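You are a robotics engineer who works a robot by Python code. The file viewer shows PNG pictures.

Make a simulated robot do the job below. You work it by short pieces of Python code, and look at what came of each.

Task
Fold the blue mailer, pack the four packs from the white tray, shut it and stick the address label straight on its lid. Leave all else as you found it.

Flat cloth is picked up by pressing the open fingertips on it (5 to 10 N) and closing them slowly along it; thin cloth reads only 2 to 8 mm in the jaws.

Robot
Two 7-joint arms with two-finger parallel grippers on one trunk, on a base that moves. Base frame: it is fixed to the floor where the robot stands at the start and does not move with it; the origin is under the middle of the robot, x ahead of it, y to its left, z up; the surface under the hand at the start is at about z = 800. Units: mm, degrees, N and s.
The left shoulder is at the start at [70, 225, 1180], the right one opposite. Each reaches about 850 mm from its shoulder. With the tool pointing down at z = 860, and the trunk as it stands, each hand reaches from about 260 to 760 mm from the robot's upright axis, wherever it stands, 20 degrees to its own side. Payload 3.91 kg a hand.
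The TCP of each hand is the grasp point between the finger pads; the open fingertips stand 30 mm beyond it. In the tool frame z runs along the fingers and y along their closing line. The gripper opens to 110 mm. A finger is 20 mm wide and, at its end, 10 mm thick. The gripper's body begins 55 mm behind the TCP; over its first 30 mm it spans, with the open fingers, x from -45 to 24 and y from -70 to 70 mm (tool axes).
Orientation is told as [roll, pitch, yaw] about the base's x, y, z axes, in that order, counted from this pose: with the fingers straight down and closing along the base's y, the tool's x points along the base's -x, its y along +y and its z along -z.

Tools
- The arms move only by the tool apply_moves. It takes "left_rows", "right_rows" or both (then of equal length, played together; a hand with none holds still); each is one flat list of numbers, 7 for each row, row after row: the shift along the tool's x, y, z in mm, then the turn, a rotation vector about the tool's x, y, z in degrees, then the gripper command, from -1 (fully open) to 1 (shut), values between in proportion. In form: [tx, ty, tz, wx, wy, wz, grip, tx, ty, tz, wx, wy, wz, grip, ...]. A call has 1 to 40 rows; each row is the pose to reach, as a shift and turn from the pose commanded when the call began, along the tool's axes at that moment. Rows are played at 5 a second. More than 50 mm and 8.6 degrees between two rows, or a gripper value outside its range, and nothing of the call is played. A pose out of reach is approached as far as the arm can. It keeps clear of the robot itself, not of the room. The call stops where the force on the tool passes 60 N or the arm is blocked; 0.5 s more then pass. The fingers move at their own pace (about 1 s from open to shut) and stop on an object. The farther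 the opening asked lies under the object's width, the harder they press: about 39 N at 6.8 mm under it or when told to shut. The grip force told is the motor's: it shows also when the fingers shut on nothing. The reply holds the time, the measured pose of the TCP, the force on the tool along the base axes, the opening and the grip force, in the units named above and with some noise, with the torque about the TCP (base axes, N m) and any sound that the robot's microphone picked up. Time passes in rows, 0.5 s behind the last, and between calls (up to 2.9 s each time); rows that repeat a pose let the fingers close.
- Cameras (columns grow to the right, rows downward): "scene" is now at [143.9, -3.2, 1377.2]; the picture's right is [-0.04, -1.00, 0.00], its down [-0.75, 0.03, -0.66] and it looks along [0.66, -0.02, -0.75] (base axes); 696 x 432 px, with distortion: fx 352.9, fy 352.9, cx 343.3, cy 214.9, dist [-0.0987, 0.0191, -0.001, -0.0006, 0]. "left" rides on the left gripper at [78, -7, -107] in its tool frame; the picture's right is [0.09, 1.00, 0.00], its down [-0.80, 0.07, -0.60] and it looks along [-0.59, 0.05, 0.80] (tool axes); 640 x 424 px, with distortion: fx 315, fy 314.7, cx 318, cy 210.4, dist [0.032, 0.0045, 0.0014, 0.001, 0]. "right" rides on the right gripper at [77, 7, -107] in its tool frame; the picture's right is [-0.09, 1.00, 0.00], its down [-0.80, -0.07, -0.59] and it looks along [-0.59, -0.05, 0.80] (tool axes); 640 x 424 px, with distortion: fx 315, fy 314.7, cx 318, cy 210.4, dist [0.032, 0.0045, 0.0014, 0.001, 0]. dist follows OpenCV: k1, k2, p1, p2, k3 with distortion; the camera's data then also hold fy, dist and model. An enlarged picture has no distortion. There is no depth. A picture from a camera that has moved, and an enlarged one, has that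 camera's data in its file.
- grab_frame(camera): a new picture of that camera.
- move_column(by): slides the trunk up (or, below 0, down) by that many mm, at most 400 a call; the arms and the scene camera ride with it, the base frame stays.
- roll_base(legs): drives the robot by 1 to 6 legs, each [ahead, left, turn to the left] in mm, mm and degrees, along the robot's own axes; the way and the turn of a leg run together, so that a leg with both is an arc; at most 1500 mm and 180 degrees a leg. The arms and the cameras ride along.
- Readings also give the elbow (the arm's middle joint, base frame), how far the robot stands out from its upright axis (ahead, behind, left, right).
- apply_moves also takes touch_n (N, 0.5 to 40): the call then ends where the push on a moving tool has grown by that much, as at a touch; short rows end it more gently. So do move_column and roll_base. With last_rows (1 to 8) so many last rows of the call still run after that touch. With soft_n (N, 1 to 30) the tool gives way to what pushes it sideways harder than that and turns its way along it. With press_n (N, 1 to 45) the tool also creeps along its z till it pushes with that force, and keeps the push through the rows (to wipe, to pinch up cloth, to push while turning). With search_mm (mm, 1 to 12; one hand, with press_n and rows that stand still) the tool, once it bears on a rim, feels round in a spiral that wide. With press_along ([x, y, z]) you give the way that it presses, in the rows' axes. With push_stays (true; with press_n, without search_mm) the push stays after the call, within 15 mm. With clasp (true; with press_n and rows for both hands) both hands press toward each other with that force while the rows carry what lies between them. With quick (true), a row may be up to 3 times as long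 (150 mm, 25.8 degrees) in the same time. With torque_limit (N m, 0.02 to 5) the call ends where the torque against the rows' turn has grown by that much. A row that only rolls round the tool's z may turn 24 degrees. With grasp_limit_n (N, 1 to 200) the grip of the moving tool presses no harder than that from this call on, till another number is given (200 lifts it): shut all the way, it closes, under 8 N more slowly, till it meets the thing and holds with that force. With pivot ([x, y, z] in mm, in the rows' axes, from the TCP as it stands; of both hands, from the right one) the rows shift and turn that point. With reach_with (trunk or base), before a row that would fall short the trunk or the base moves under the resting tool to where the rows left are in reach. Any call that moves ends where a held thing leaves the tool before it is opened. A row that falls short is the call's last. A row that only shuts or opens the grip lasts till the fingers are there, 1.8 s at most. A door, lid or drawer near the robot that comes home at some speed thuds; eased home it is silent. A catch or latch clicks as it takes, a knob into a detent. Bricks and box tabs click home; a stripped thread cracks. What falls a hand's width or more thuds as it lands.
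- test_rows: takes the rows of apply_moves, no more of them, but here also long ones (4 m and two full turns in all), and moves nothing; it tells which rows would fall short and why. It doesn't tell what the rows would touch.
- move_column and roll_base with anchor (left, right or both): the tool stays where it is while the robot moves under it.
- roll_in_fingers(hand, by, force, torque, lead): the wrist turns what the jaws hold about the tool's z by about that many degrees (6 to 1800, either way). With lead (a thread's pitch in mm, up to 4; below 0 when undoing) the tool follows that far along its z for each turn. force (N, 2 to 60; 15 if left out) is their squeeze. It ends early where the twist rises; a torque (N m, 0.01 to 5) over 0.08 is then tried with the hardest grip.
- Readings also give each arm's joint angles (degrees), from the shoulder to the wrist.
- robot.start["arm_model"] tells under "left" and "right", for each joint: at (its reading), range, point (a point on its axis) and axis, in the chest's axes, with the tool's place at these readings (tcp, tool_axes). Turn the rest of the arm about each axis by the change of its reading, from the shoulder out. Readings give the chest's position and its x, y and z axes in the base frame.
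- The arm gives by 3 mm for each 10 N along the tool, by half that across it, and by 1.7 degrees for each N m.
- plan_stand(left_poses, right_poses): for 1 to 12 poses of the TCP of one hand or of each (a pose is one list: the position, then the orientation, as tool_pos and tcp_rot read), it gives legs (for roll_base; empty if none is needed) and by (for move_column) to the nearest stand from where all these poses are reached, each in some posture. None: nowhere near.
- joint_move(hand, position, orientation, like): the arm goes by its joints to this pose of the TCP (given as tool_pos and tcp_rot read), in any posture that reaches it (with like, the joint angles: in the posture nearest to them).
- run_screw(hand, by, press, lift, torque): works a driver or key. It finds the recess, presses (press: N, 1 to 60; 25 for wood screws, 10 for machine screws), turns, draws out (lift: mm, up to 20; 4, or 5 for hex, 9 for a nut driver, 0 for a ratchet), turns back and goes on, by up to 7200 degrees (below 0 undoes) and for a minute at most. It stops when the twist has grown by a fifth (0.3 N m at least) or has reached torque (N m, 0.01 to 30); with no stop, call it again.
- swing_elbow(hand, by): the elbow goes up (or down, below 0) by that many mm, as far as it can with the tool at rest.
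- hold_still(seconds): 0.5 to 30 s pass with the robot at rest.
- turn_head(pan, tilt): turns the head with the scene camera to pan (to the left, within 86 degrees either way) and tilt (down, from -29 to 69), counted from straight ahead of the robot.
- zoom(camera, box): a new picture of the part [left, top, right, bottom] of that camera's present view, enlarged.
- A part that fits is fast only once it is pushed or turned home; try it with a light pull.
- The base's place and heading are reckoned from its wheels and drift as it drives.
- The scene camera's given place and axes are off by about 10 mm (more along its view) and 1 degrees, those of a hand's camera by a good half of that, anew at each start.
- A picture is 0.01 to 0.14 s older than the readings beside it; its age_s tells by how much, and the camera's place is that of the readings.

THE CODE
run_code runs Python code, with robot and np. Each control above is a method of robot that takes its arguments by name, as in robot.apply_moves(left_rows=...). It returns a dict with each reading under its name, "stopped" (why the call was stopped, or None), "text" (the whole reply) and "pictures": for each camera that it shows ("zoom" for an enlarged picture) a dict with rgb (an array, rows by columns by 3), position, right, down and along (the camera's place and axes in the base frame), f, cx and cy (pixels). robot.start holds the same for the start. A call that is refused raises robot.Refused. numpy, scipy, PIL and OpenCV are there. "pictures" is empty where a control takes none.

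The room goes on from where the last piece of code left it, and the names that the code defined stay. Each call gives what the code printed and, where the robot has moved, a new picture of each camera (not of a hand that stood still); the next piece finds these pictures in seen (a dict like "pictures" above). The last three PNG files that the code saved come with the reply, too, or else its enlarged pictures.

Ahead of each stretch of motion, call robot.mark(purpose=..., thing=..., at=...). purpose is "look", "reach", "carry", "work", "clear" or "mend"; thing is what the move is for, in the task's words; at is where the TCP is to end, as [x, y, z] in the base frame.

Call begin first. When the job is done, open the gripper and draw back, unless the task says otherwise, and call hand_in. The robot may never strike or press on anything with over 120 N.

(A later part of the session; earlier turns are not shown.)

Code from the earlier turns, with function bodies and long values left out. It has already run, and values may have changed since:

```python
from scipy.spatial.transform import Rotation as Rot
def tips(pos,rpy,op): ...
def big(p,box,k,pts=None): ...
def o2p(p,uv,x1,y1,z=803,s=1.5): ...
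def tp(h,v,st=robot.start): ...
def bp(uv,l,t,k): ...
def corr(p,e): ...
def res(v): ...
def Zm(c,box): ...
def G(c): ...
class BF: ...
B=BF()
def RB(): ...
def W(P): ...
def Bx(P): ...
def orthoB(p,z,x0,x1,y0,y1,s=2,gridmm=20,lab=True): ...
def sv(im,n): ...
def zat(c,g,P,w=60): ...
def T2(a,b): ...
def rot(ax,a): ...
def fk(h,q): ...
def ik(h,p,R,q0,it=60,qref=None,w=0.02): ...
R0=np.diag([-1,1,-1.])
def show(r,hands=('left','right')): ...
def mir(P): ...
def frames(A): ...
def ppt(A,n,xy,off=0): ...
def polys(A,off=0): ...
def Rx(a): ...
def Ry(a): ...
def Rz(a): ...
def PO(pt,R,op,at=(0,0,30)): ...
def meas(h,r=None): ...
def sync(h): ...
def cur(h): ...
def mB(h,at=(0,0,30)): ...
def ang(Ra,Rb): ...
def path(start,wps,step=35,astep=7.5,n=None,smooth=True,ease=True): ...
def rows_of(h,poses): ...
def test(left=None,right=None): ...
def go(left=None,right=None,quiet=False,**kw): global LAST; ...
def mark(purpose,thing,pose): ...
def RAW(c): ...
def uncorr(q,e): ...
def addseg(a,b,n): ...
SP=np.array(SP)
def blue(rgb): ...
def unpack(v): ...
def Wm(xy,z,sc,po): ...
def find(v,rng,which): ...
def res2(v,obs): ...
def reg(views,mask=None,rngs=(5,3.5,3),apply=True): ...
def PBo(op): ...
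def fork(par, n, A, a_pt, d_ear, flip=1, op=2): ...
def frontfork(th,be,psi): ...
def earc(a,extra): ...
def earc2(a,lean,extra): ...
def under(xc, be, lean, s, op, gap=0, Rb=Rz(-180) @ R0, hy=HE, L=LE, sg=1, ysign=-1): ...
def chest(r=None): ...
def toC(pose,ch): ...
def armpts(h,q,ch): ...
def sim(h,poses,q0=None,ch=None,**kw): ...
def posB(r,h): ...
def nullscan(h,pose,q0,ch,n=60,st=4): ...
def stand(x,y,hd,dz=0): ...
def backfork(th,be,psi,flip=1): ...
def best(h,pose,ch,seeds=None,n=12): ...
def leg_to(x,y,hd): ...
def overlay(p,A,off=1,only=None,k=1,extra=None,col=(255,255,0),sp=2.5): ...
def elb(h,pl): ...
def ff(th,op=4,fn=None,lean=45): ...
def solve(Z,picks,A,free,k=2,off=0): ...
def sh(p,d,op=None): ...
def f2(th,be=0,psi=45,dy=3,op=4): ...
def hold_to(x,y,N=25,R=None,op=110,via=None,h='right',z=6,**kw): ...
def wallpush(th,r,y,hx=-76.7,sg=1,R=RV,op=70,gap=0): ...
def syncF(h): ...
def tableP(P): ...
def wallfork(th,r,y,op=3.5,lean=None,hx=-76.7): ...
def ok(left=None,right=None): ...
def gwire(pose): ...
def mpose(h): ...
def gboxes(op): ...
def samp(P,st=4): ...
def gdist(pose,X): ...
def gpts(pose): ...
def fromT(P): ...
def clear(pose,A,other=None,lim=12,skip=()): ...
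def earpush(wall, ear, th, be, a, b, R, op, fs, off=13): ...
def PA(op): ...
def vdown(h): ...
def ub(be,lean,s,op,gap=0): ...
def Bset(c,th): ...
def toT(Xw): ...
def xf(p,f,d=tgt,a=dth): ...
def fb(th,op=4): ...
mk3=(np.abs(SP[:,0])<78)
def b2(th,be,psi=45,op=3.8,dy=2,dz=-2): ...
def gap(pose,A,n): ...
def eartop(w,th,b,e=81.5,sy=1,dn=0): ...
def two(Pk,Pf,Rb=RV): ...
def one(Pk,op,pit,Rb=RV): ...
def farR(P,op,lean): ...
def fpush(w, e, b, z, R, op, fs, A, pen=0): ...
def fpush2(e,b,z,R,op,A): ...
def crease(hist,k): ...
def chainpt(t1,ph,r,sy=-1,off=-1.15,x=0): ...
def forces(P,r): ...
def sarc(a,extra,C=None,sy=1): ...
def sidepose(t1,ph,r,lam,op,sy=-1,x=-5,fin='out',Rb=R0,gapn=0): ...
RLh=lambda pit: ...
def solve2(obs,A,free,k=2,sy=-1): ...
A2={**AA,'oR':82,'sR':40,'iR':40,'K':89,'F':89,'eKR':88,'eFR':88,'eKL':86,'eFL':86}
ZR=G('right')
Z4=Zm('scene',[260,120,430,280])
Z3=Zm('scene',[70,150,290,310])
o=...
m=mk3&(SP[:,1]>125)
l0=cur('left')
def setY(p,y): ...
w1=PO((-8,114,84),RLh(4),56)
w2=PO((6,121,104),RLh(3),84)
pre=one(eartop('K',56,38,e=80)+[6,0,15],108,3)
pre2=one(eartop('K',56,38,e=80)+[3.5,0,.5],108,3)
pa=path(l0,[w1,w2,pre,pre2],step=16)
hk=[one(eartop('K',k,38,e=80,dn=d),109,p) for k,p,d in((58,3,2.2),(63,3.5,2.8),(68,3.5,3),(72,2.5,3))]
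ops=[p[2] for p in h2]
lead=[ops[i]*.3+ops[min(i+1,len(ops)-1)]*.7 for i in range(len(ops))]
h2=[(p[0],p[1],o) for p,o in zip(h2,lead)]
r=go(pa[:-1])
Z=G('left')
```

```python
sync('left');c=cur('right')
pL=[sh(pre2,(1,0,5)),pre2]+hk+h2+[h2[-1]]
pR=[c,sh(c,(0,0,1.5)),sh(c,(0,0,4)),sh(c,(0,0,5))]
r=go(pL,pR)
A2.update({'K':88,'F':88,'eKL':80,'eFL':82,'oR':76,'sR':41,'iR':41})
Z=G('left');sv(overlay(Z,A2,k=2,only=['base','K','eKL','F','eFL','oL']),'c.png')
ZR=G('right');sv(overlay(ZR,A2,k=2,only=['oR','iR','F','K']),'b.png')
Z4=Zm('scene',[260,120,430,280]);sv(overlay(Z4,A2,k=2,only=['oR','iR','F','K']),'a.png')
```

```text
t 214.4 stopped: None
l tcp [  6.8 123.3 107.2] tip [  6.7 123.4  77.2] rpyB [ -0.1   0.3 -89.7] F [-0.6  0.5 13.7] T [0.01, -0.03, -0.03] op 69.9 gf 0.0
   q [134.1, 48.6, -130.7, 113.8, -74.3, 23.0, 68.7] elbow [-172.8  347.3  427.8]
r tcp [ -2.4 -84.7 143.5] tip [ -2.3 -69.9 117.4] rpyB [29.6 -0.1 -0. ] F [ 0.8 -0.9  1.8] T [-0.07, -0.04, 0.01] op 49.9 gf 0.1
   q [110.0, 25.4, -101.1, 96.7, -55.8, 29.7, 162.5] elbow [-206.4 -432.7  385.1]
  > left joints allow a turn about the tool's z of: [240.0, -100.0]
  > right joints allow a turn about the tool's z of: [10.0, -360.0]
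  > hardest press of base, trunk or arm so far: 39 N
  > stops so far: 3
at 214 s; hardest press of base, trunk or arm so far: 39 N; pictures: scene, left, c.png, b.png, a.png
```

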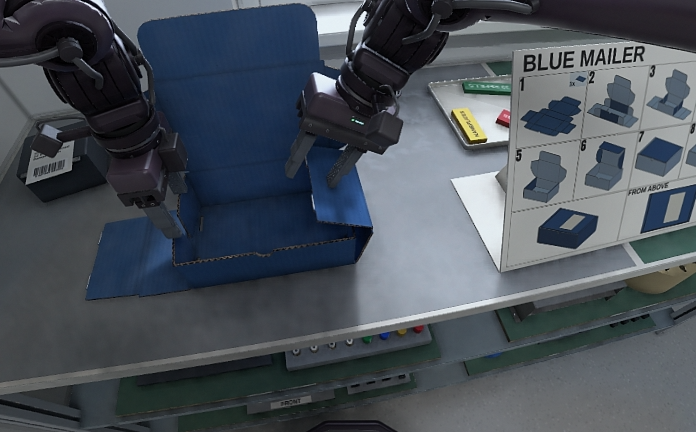

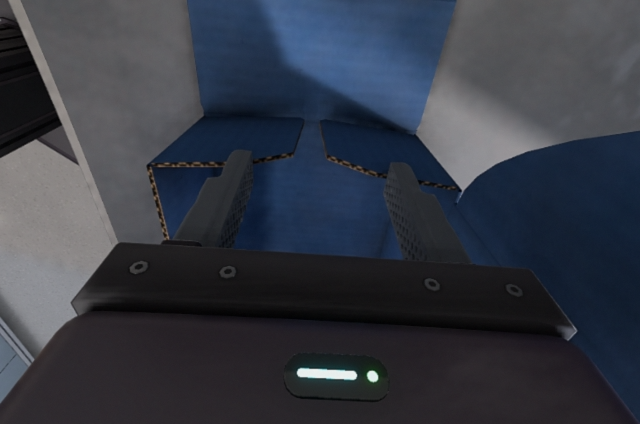

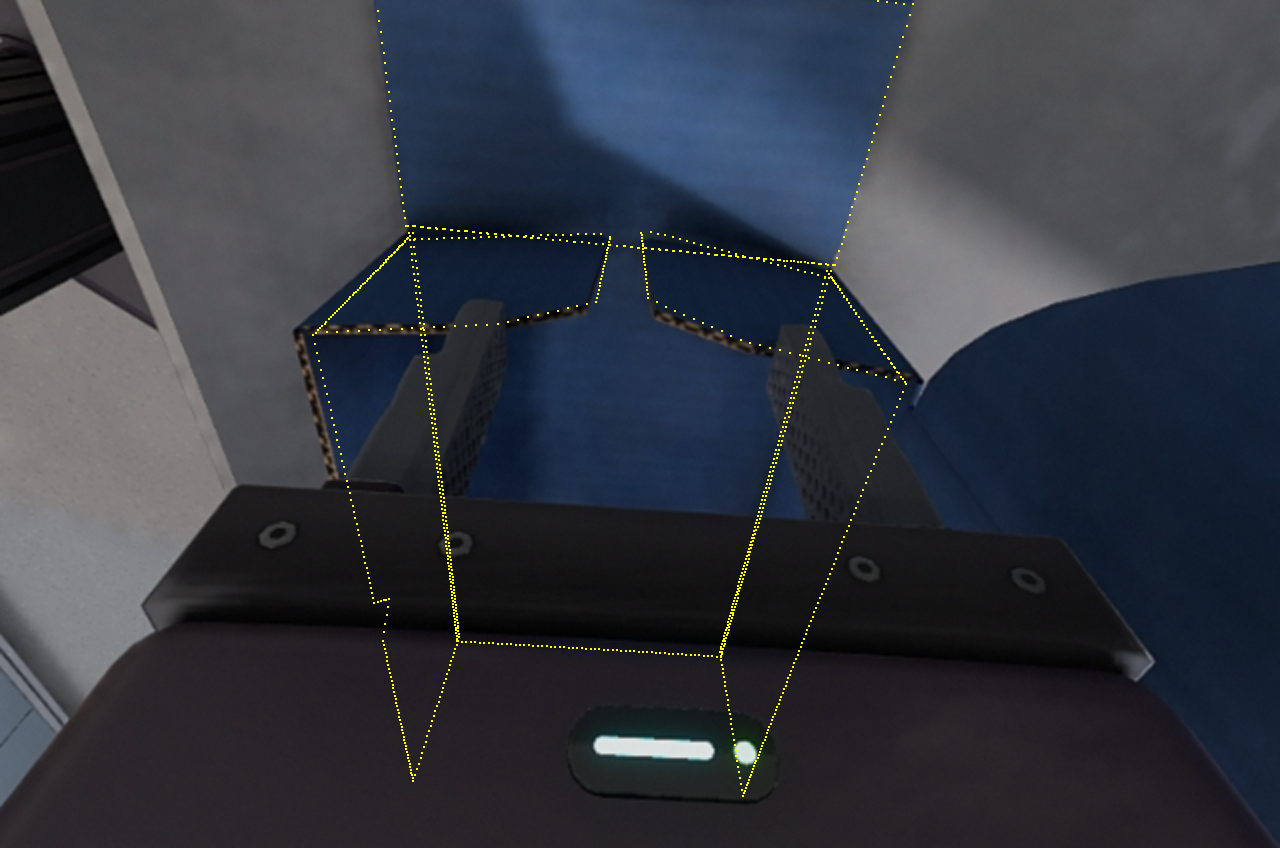

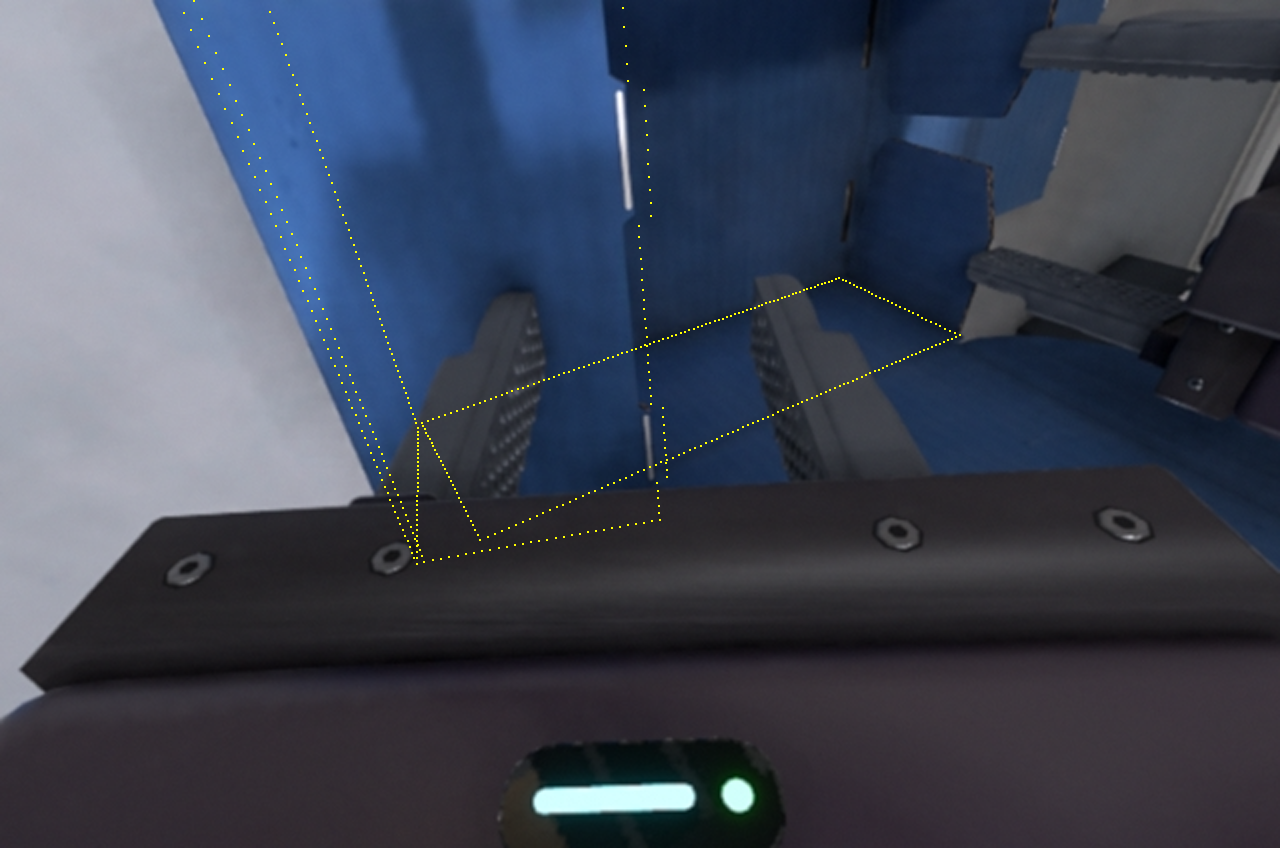

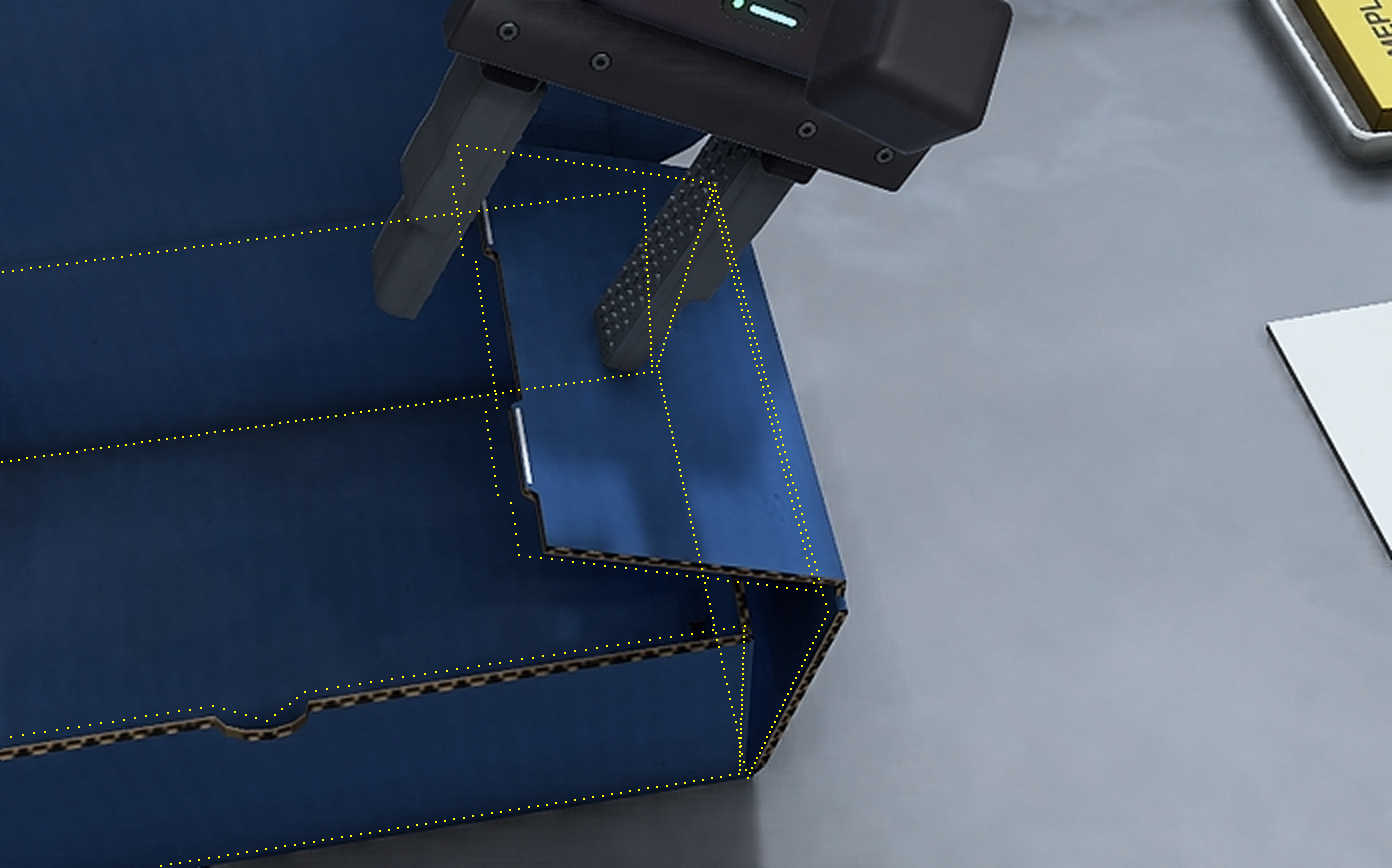

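```python
A2.update({'ph':84,'oR':73})
o=solve2([(Z4,[('oR',(-77.4,-198.8),(846,610)),('iR',(-73.9,-205.4),(843,584)),('iR',(-70.9,-281.1),(546,549)),('iR',(-25.8,-281.1),(519,401)),('base',(-76.7,-117.4),(748,776)),('F',(-154.3,-117.4),(748,637))]),
 (ZR,[('iR',(-25.8,-281.1),(624,226)),('iR',(-55.6,-281.1),(610,76)),('iR',(24.8,-281.1),(638,408))]),
 (Z,[('base',(-76.7,119),(408,230)),('base',(76,119),(834,268)),('eKL',(135.9,189.5),(656,314)),('eKL',(150.8,117.4),(917,381)),('eFL',(-136.4,189.5),(588,310)),('eFL',(-151.3,117.4),(299,332))])],A2,['tilt','oR','ph','F','K','eKL','eFL','dx','dy','dth'])
print(mB('right',PBo(50)),cur('right')[0],mpose('right')[0])
for r_ in(45,50,55,60):print(r_,chainpt(o['oR'],o['ph'],r_))
print(chainpt(o['oR'],o['ph'],0),ppt({'oR':o['oR']},'oR',(0,-198.8),-1.15))
```

```text
{'tilt': 0.7, 'oR': 72.6, 'ph': 84.8, 'F': 86.1, 'K': 84.8, 'eKL': 82.6, 'eFL': 83.8, 'dx': -1.1, 'dy': -1.5, 'dth': -0.3} res [ 6.  0. -5.  2. -5. -0. -0. -0. -4. -0.  1. -1. -2.  1. -1.  1. -1.  2. -1.  1. -7.  3.  0.  0. -0.  1. -3.  0.  3. -4.]
[ -2.3 -91.6 105.1] [ -2.1 -85.  142.9] [ -2.4 -84.7 143.5]
45 [  0.  -99.9 100.2]
50 [  0.  -95.3 102.1]
55 [  0.  -90.7 104. ]
60 [  0.  -86.1 106. ]
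[   0.  -141.5   82.9] [   0.  -144.9   75.5]
at 214 s; hardest press of base, trunk or arm so far: 39 N; pictures: none, as the robot has not moved
```

```python
def leadop(ps,l):
    o=[p[2] for p in ps];return [(p[0],p[1],float(np.interp(i+l,np.arange(len(o)),o))) for i,p in enumerate(ps)]
def Pout(y,z,lam,op,x=-2): return PO((x,y,z),Rx(lam)@R0,op,PBo(op))
def Pin(y,z,lam,op,x=-2): return PO((x,y,z),Rx(lam)@R0,op,PA(op))
ex1=[Pout(-91.7,104,30,50),Pout(-91.5,103.5,29,40),Pout(-91.5,103.3,27,28),Pout(-91.5,103.3,24,16),Pout(-91.5,103.5,21,7),Pout(-91.5,103.8,18.5,3)]
ex1=leadop(ex1,1.0)
l0=cur('left');pL=[sh(l0,(0,0,0),64)]
mark("work","right side wall of the blue mailer",ex1[-1])
r=go(pL,ex1)
ZR=G('right');sv(overlay(ZR,{**A2,'oR':73,'sR':43,'iR':43},k=2,only=['oR','iR','F','K']),'b.png')
Z4=Zm('scene',[260,120,430,280]);sv(overlay(Z4,{**A2,'oR':73,'sR':43,'iR':43},k=2,only=['oR','iR','F','K']),'a.png')
```

```text
t 217.1 stopped: None
l tcp [  6. 122. 106.] tip [  6.  122.1  76. ] rpyB [  0.1   0.1 -89.6] F [1.2 0.4 9.7] T [0.0, -0.04, 0.01] op 63.7 gf 0.1
   q [134.1, 48.9, -130.7, 114.2, -74.1, 22.6, 68.9] elbow [-172.   346.8  431.6]
r tcp [ -2.4 -97.4 132.6] tip [ -2.6 -87.9 104.2] rpyB [18.5  0.3  0.3] F [ 1.4 -0.7  1.5] T [0.04, -0.07, -0.02] op 1.9 gf 0.1
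   q [115.0, 18.9, -105.6, 93.9, -62.2, 30.2, 161.7] elbow [-195.5 -403.2  411.4]
  > left joints allow a turn about the tool's z of: [240.0, -100.0]
  > right joints allow a turn about the tool's z of: [20.0, -360.0]
  > hardest press of base, trunk or arm so far: 39 N
  > stops so far: 3
at 217 s; hardest press of base, trunk or arm so far: 39 N; pictures: scene, right, left, b.png, a.png
```

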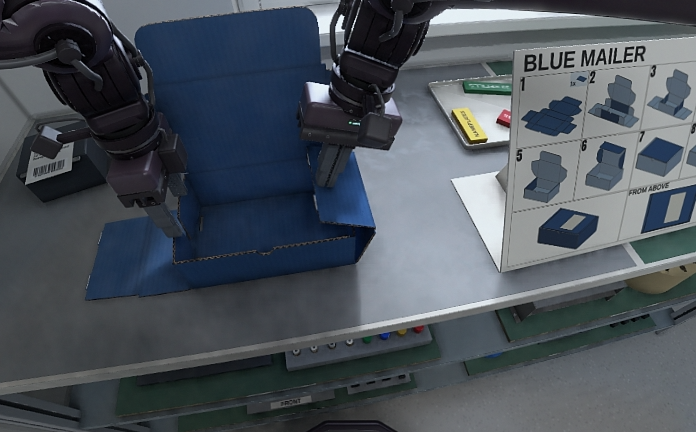

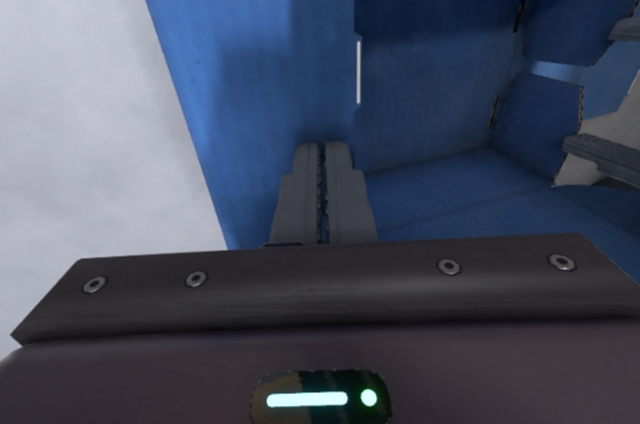

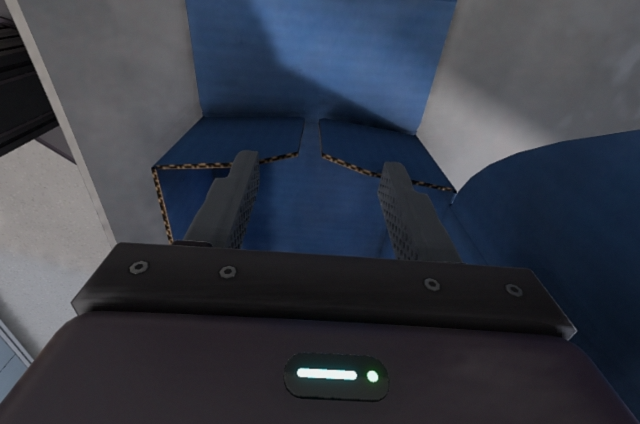

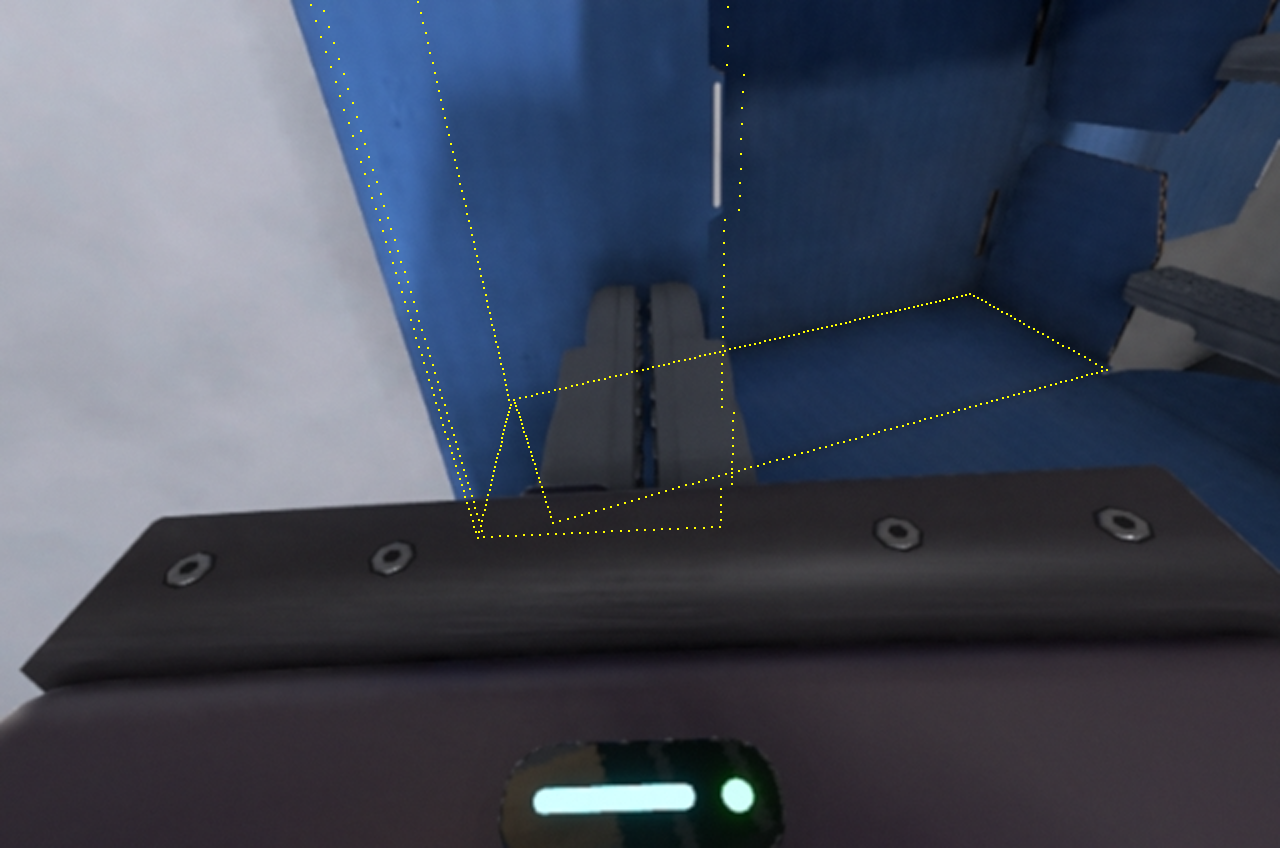

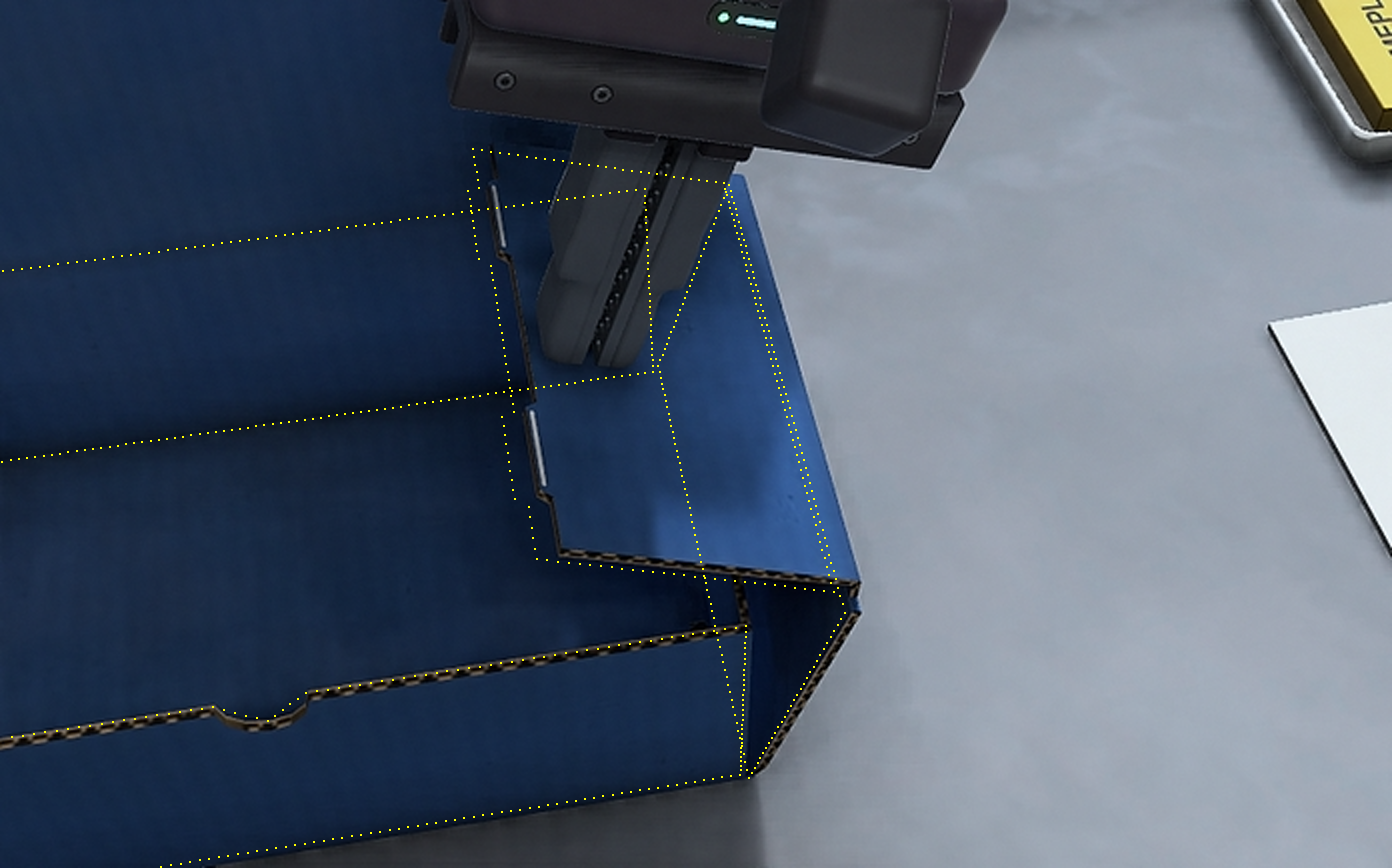

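```python
def nut(t1,ph,r,s,x=-2,sy=-1,Rb=R0,dy=-1,go_=0):
    S='R' if sy<0 else 'L'
    Pi=chainpt(t1,ph,r,sy,x=x)+[0,dy,0];Po=ppt({'o'+S:t1},'o'+S,(x,sy*(120.4+s)),-1.15-go_)+[0,dy,0]
    d=Pi-Po;op=np.hypot(d[1],d[2]);lam=np.degrees(np.arctan2(d[2],abs(d[1])))
    return PO((Pi+Po)/2,Rx(-sy*lam)@Rb,op)
ex2=[Pin(-88.7,104.5,18,8),Pin(-89,104.3,17,20),Pin(-89.3,104,16.5,35),Pin(-89.3,104,16.5,50),Pin(-89,103.5,16.5,64),Pin(-88.5,102.5,18,74),Pin(-88,100,21,77),Pin(-87,97,23.5,76)]
stC=[nut(73,96,61,66,go_=3),nut(78,92,61,66,go_=1),nut(83,89,61,66),nut(87,87,61,66),nut(90,87,61,66)]
seq=leadop(ex2+stC,0.8)
for p in seq: print(p[0].round(0),round(p[2],1),Rot.from_matrix(p[1]@R0).as_euler('xyz',degrees=True).round(1)[0],(p[0]+p[1]@PBo(p[2])).round(0))
ok(right=seq)
r=go(right=seq);show(r,['left'])
A2.update({'oR':90,'sR':44,'iR':43,'K':87,'F':87})
ZR=G('right');sv(overlay(ZR,A2,k=2,only=['oR','iR','F','K']),'b.png')
Z4=Zm('scene',[250,120,420,280]);sv(overlay(Z4,A2,k=2,only=['oR','iR','F','K']),'a.png')
```

```text
[  -2. -102.  132.] 17.6 18.0 [  -2. -101.  101.]
[  -2. -107.  130.] 32.0 17.0 [  -2. -114.   97.]
[  -2. -115.  128.] 47.0 16.5 [  -2. -129.   92.]
[  -2. -122.  126.] 61.2 16.5 [  -2. -143.   88.]
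[  -2. -128.  123.] 72.0 16.5 [  -2. -154.   84.]
[  -2. -133.  120.] 76.4 18.0 [  -2. -160.   79.]
[  -2. -135.  114.] 76.2 21.0 [  -2. -160.   73.]
[  -2. -134.  109.] 71.9 23.5 [  -2. -155.   68.]
[  -2. -126.  106.] 70.0 26.4 [  -2. -144.   63.]
[  -2. -118.  107.] 69.6 25.3 [  -2. -137.   65.]
[  -2. -110.  108.] 69.9 23.1 [  -2. -131.   66.]
[  -2. -104.  107.] 70.0 20.9 [  -2. -126.   67.]
[ -2. -98. 106.] 70.0 17.9 [  -2. -123.   67.]
t 220.0 stopped: None
r tcp [ -2.8 -96.7 105.2] tip [ -2.9 -87.5  76.7] rpyB [17.9  0.2  0. ] F [ 0.6 -0.   2.5] T [0.01, 0.01, -0.01] op 70.0 gf 0.1
   q [112.4, 18.5, -106.9, 94.3, -60.7, 27.3, 161.7] elbow [-192.5 -401.8  401.4]
  > right joints allow a turn about the tool's z of: [20.0, -360.0]
  > hardest press of base, trunk or arm so far: 39 N
  > stops so far: 3
t 220.0 stopped: None
l tcp [  5.9 122.2 106. ] tip [  6.  122.3  76. ] rpyB [  0.1   0.1 -89.6] F [ 1.7 -0.  10. ] T [-0.01, -0.0, -0.01] op 63.7 gf 0.1
   q [134.2, 48.9, -130.7, 114.2, -74.2, 22.7, 68.9] elbow [-168.7  348.5  432.2]
  > right joints allow a turn about the tool's z of: [20.0, -360.0]
  > hardest press of base, trunk or arm so far: 39 N
  > stops so far: 3
at 220 s; hardest press of base, trunk or arm so far: 39 N; pictures: scene, right, b.png, a.png
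```

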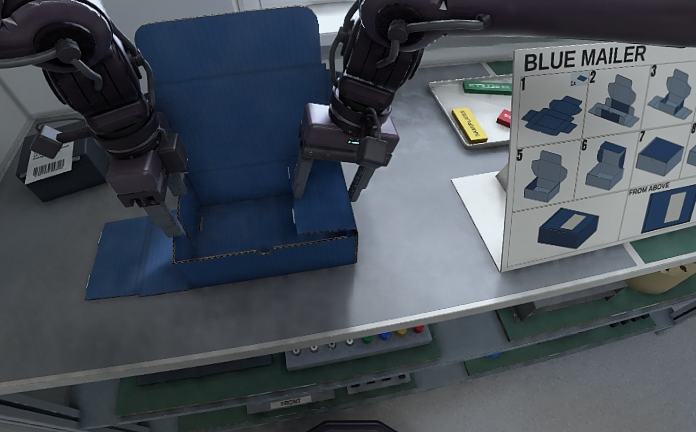

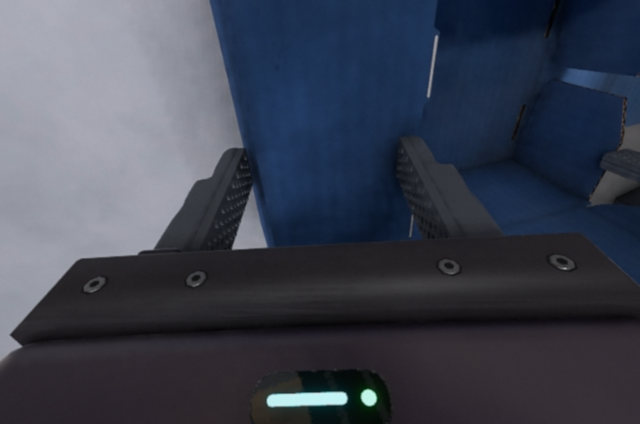

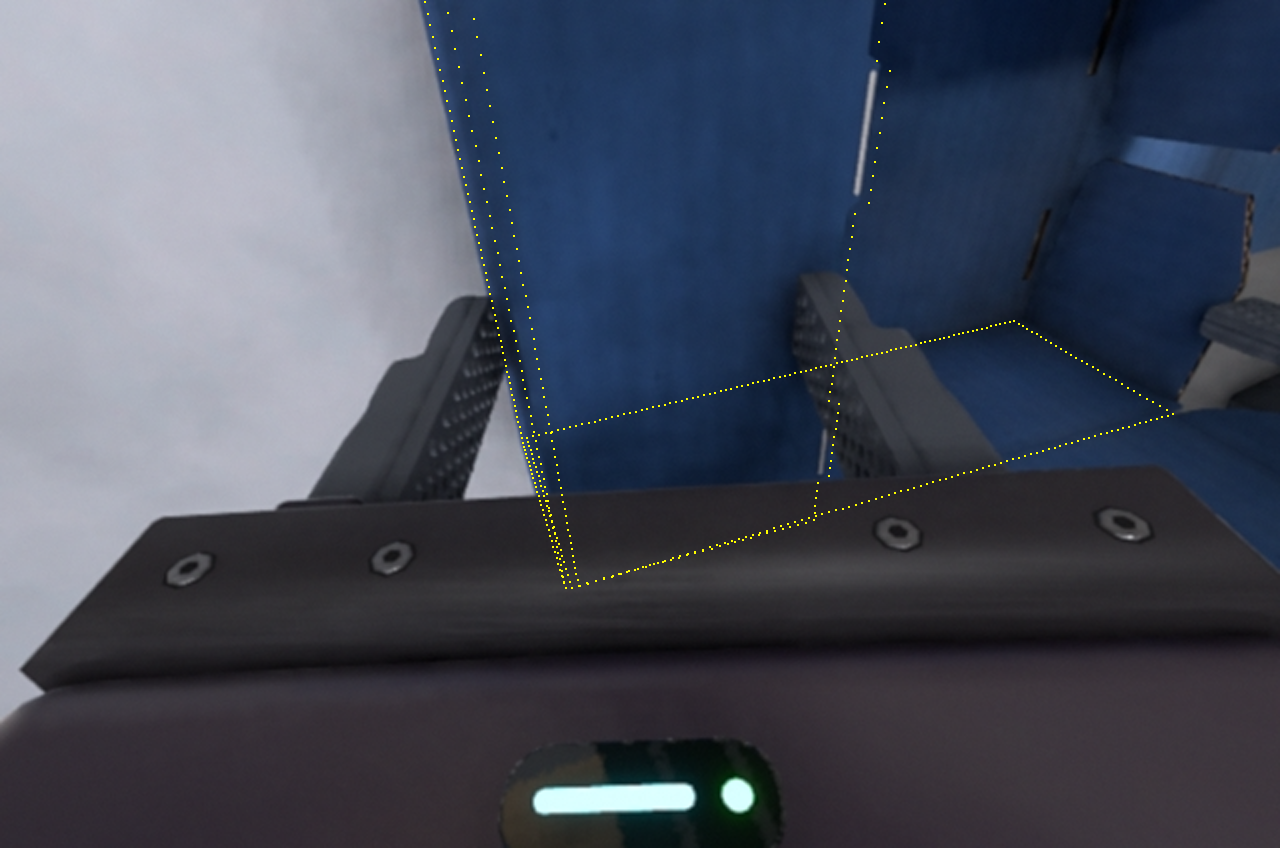

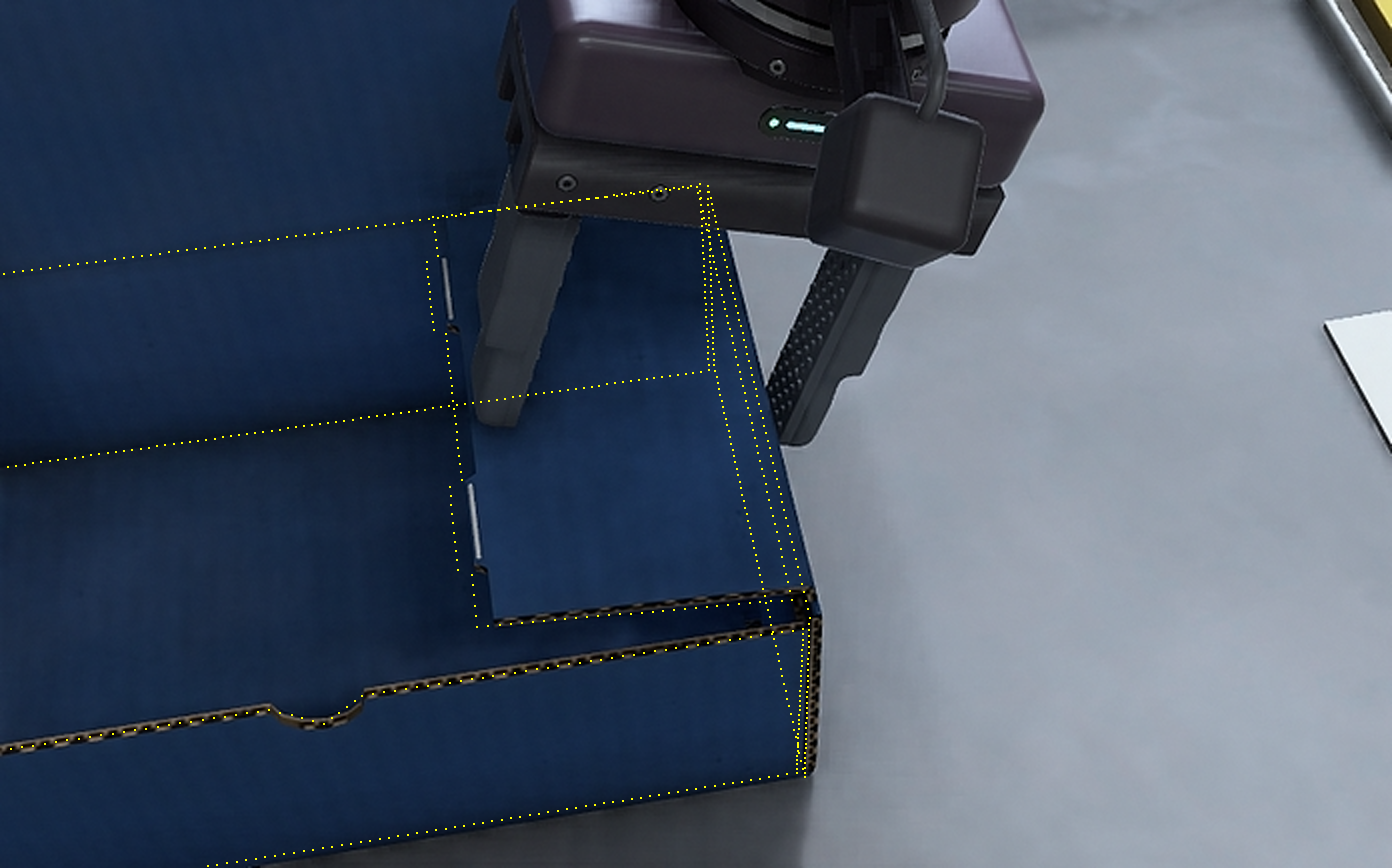

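```python
def nut2(g,r,lam,x=-2,sy=-1,Rb=R0,dy=-1,t1=90,dop=0):
    S='R' if sy<0 else 'L'
    Pi=chainpt(t1,180-t1+g,r,sy,x=x)+[0,dy,0];R=Rx(-sy*lam)@Rb
    u=Rx(-sy*lam)@np.array([0,sy,0.])   # from inner to outer pad
    if lam>=0: op=(sy*121.55+dy-Pi[1])/u[1]
    else: op=(np.array([x,sy*121.55+dy,79])-Pi)@u
    return PO(Pi+u*op/2,R,op+dop)
nc=[nut2(*a) for a in((3,62,14),(10,61,11),(18,60,7.5),(26,59,4.5),(34,58,2),(42,57,0),(49,56,-1),(56,55,-1.5))]
nd=[nut2(*a) for a in((63,55,-1.5),(70,55,-1.5),(76,55,-1.5),(81,54,-1.5),(85,53.5,-1),(88,53,-.7),(90,53,0))]
for p in nc+nd: print(p[0].round(1),round(p[2],1),Rot.from_matrix(p[1]@R0).as_euler('xyz',degrees=True).round(1)[0])
ok(right=nc+nd)
r=go(right=leadop(nc,1.0));show(r,['left'])
A2.update({'oR':90,'sR':73,'iR':73})
ZR=G('right');sv(overlay(ZR,A2,k=2,only=['oR','iR','F','K']),'b.png')
Z4=Zm('scene',[250,120,420,280]);sv(overlay(Z4,A2,k=2,only=['oR','iR','F','K']),'a.png')
```

```text
[ -2.  -95.8 102.5] 70.1 14.0
[ -2.  -95.   97.2] 67.8 11.0
[ -2.  -94.5  91.4] 64.5 7.5
[ -2.  -94.7  85.6] 60.5 4.5
[ -2.  -95.7  80. ] 55.8 2.0
[ -2.  -97.4  74.8] 50.4 0.0
[ -2.  -99.9  70.6] 45.7 -1.0
[  -2.  -102.7   66.9] 40.3 -1.5
[  -2.  -105.5   62.9] 34.8 -1.5
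[  -2.  -108.6   59.6] 28.9 -1.5
[  -2.  -111.3   57.4] 23.6 -1.5
[  -2.  -113.7   57. ] 18.8 -1.5
[  -2.  -115.7   56.6] 14.5 -1.0
[  -2.  -117.1   56.7] 11.5 -0.7
[  -2.  -118.1   56.4] 9.0 0.0
t 222.1 stopped: None
r tcp [  -1.  -100.1   68. ] tip [  -1.2 -100.9   38. ] rpyB [-1.5  0.5  0.1] F [-0.9  3.1  0.7] T [0.07, 0.0, 0.0] op 40.4 gf 1.2
   q [114.6, 1.9, -114.6, 85.9, -69.8, 26.1, 162.6] elbow [-171.5 -318.4  416.8]
  > right joints allow a turn about the tool's z of: [10.0, -190.0]
  > hardest press of base, trunk or arm so far: 39 N
  > stops so far: 3
t 222.1 stopped: None
l tcp [  5.  122.2 104.8] tip [  5.  122.3  74.8] rpyB [  0.1   0.1 -89.6] F [-0.1 -0.4  9.7] T [0.02, -0.08, 0.01] op 63.7 gf 0.0
   q [134.0, 48.9, -130.7, 114.3, -74.0, 22.5, 69.0] elbow [-170.   348.1  427.7]
  > right joints allow a turn about the tool's z of: [10.0, -190.0]
  > hardest press of base, trunk or arm so far: 39 N
  > stops so far: 3
at 222 s; hardest press of base, trunk or arm so far: 39 N; pictures: scene, right, b.png, a.png
```

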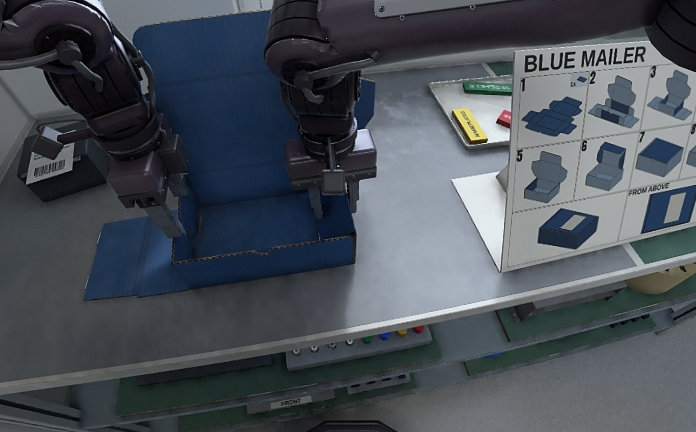

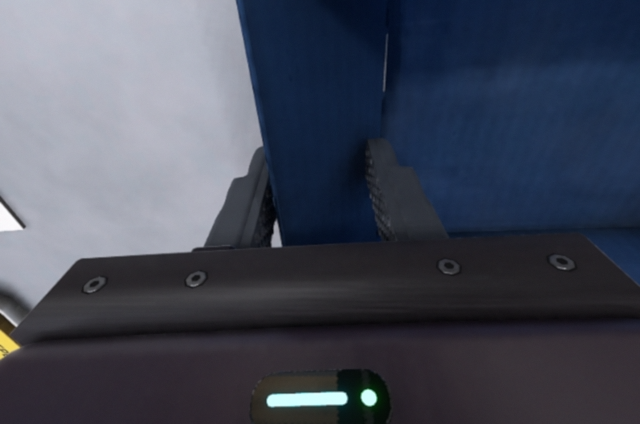

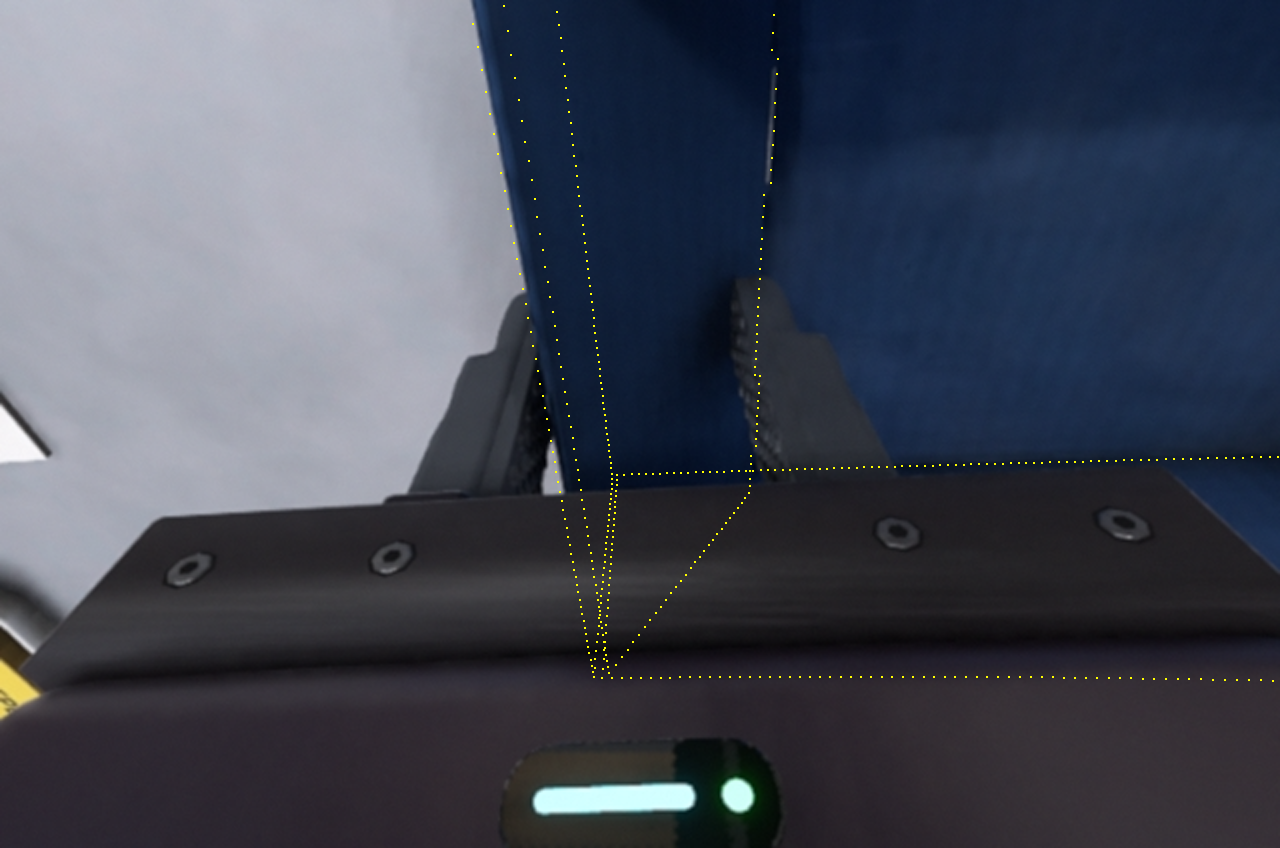

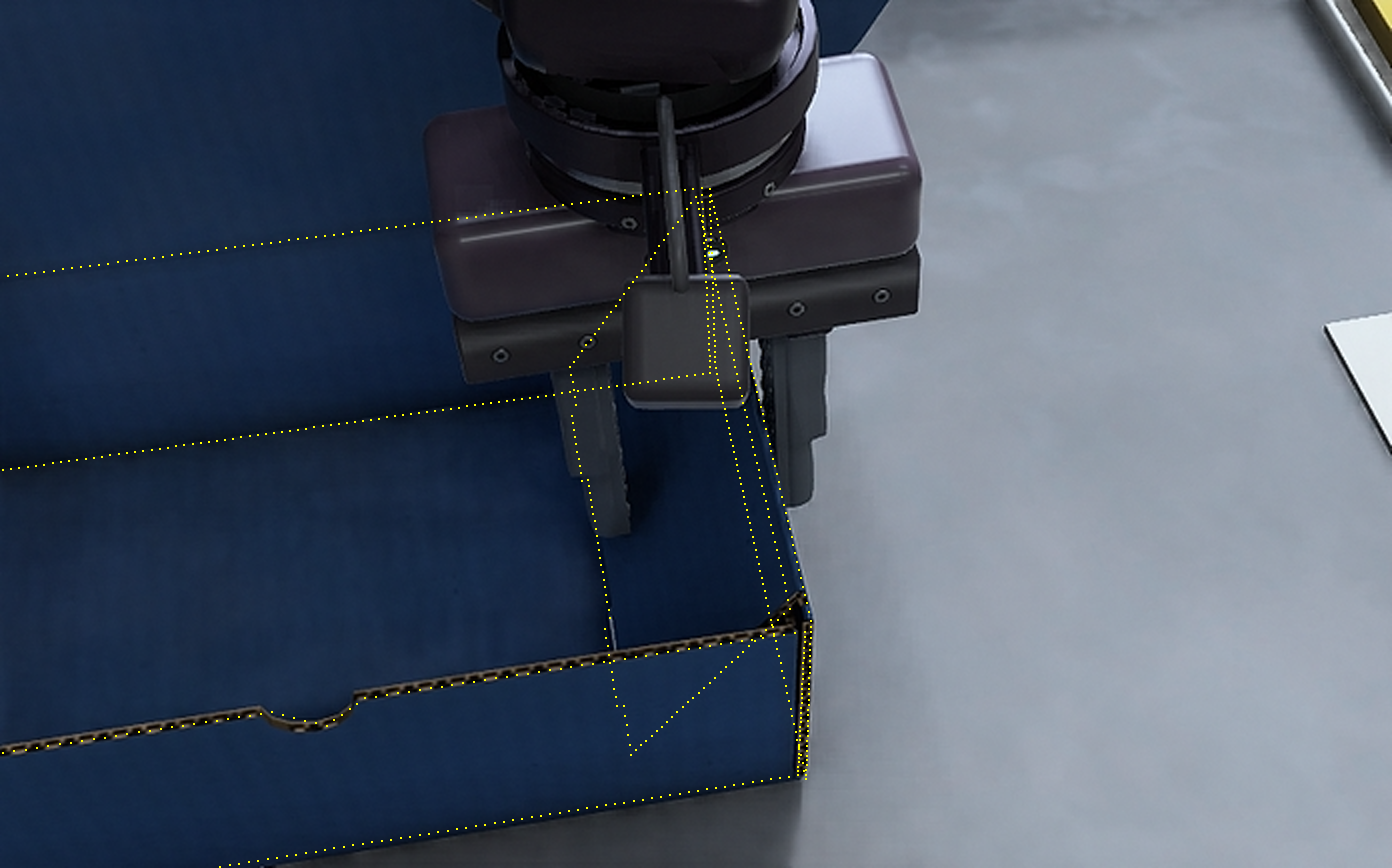

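```python
nd2=leadop(nd,1.0);nd2=nd2+[nd2[-1]]
r=go(right=nd2);show(r,['left'])
A2.update({'oR':90,'sR':90,'iR':90})
ZR=G('right');sv(overlay(ZR,A2,k=2,only=['oR','iR','F','K']),'b.png')
Z4=Zm('scene',[310,200,390,280]);sv(overlay(Z4,A2,k=2,only=['oR','iR','F','K']),'a.png')
```

```text
t 223.8 stopped: None
r tcp [  -1.  -114.4   58.6] tip [  -1.  -114.3   28.6] rpyB [0.3 0.  0.2] F [1.2 5.5 2.8] T [0.16, -0.02, -0.01] op 9.2 gf 12.0
   q [113.5, 6.0, -114.8, 88.8, -67.9, 23.6, 162.1] elbow [-176.4 -339.2  410.1]
  > right joints allow a turn about the tool's z of: [10.0, -360.0]
  > hardest press of base, trunk or arm so far: 39 N
  > stops so far: 3
t 223.8 stopped: None
l tcp [  4.9 122.5 104.7] tip [  5.  122.5  74.7] rpyB [  0.1   0.  -89.6] F [0.1 0.4 9.2] T [-0.01, -0.1, 0.02] op 63.9 gf 0.0
   q [134.0, 48.9, -130.7, 114.3, -74.0, 22.4, 69.0] elbow [-170.   348.1  427.7]
  > right joints allow a turn about the tool's z of: [10.0, -360.0]
  > hardest press of base, trunk or arm so far: 39 N
  > stops so far: 3
at 224 s; hardest press of base, trunk or arm so far: 39 N; pictures: scene, right, b.png, a.png
```

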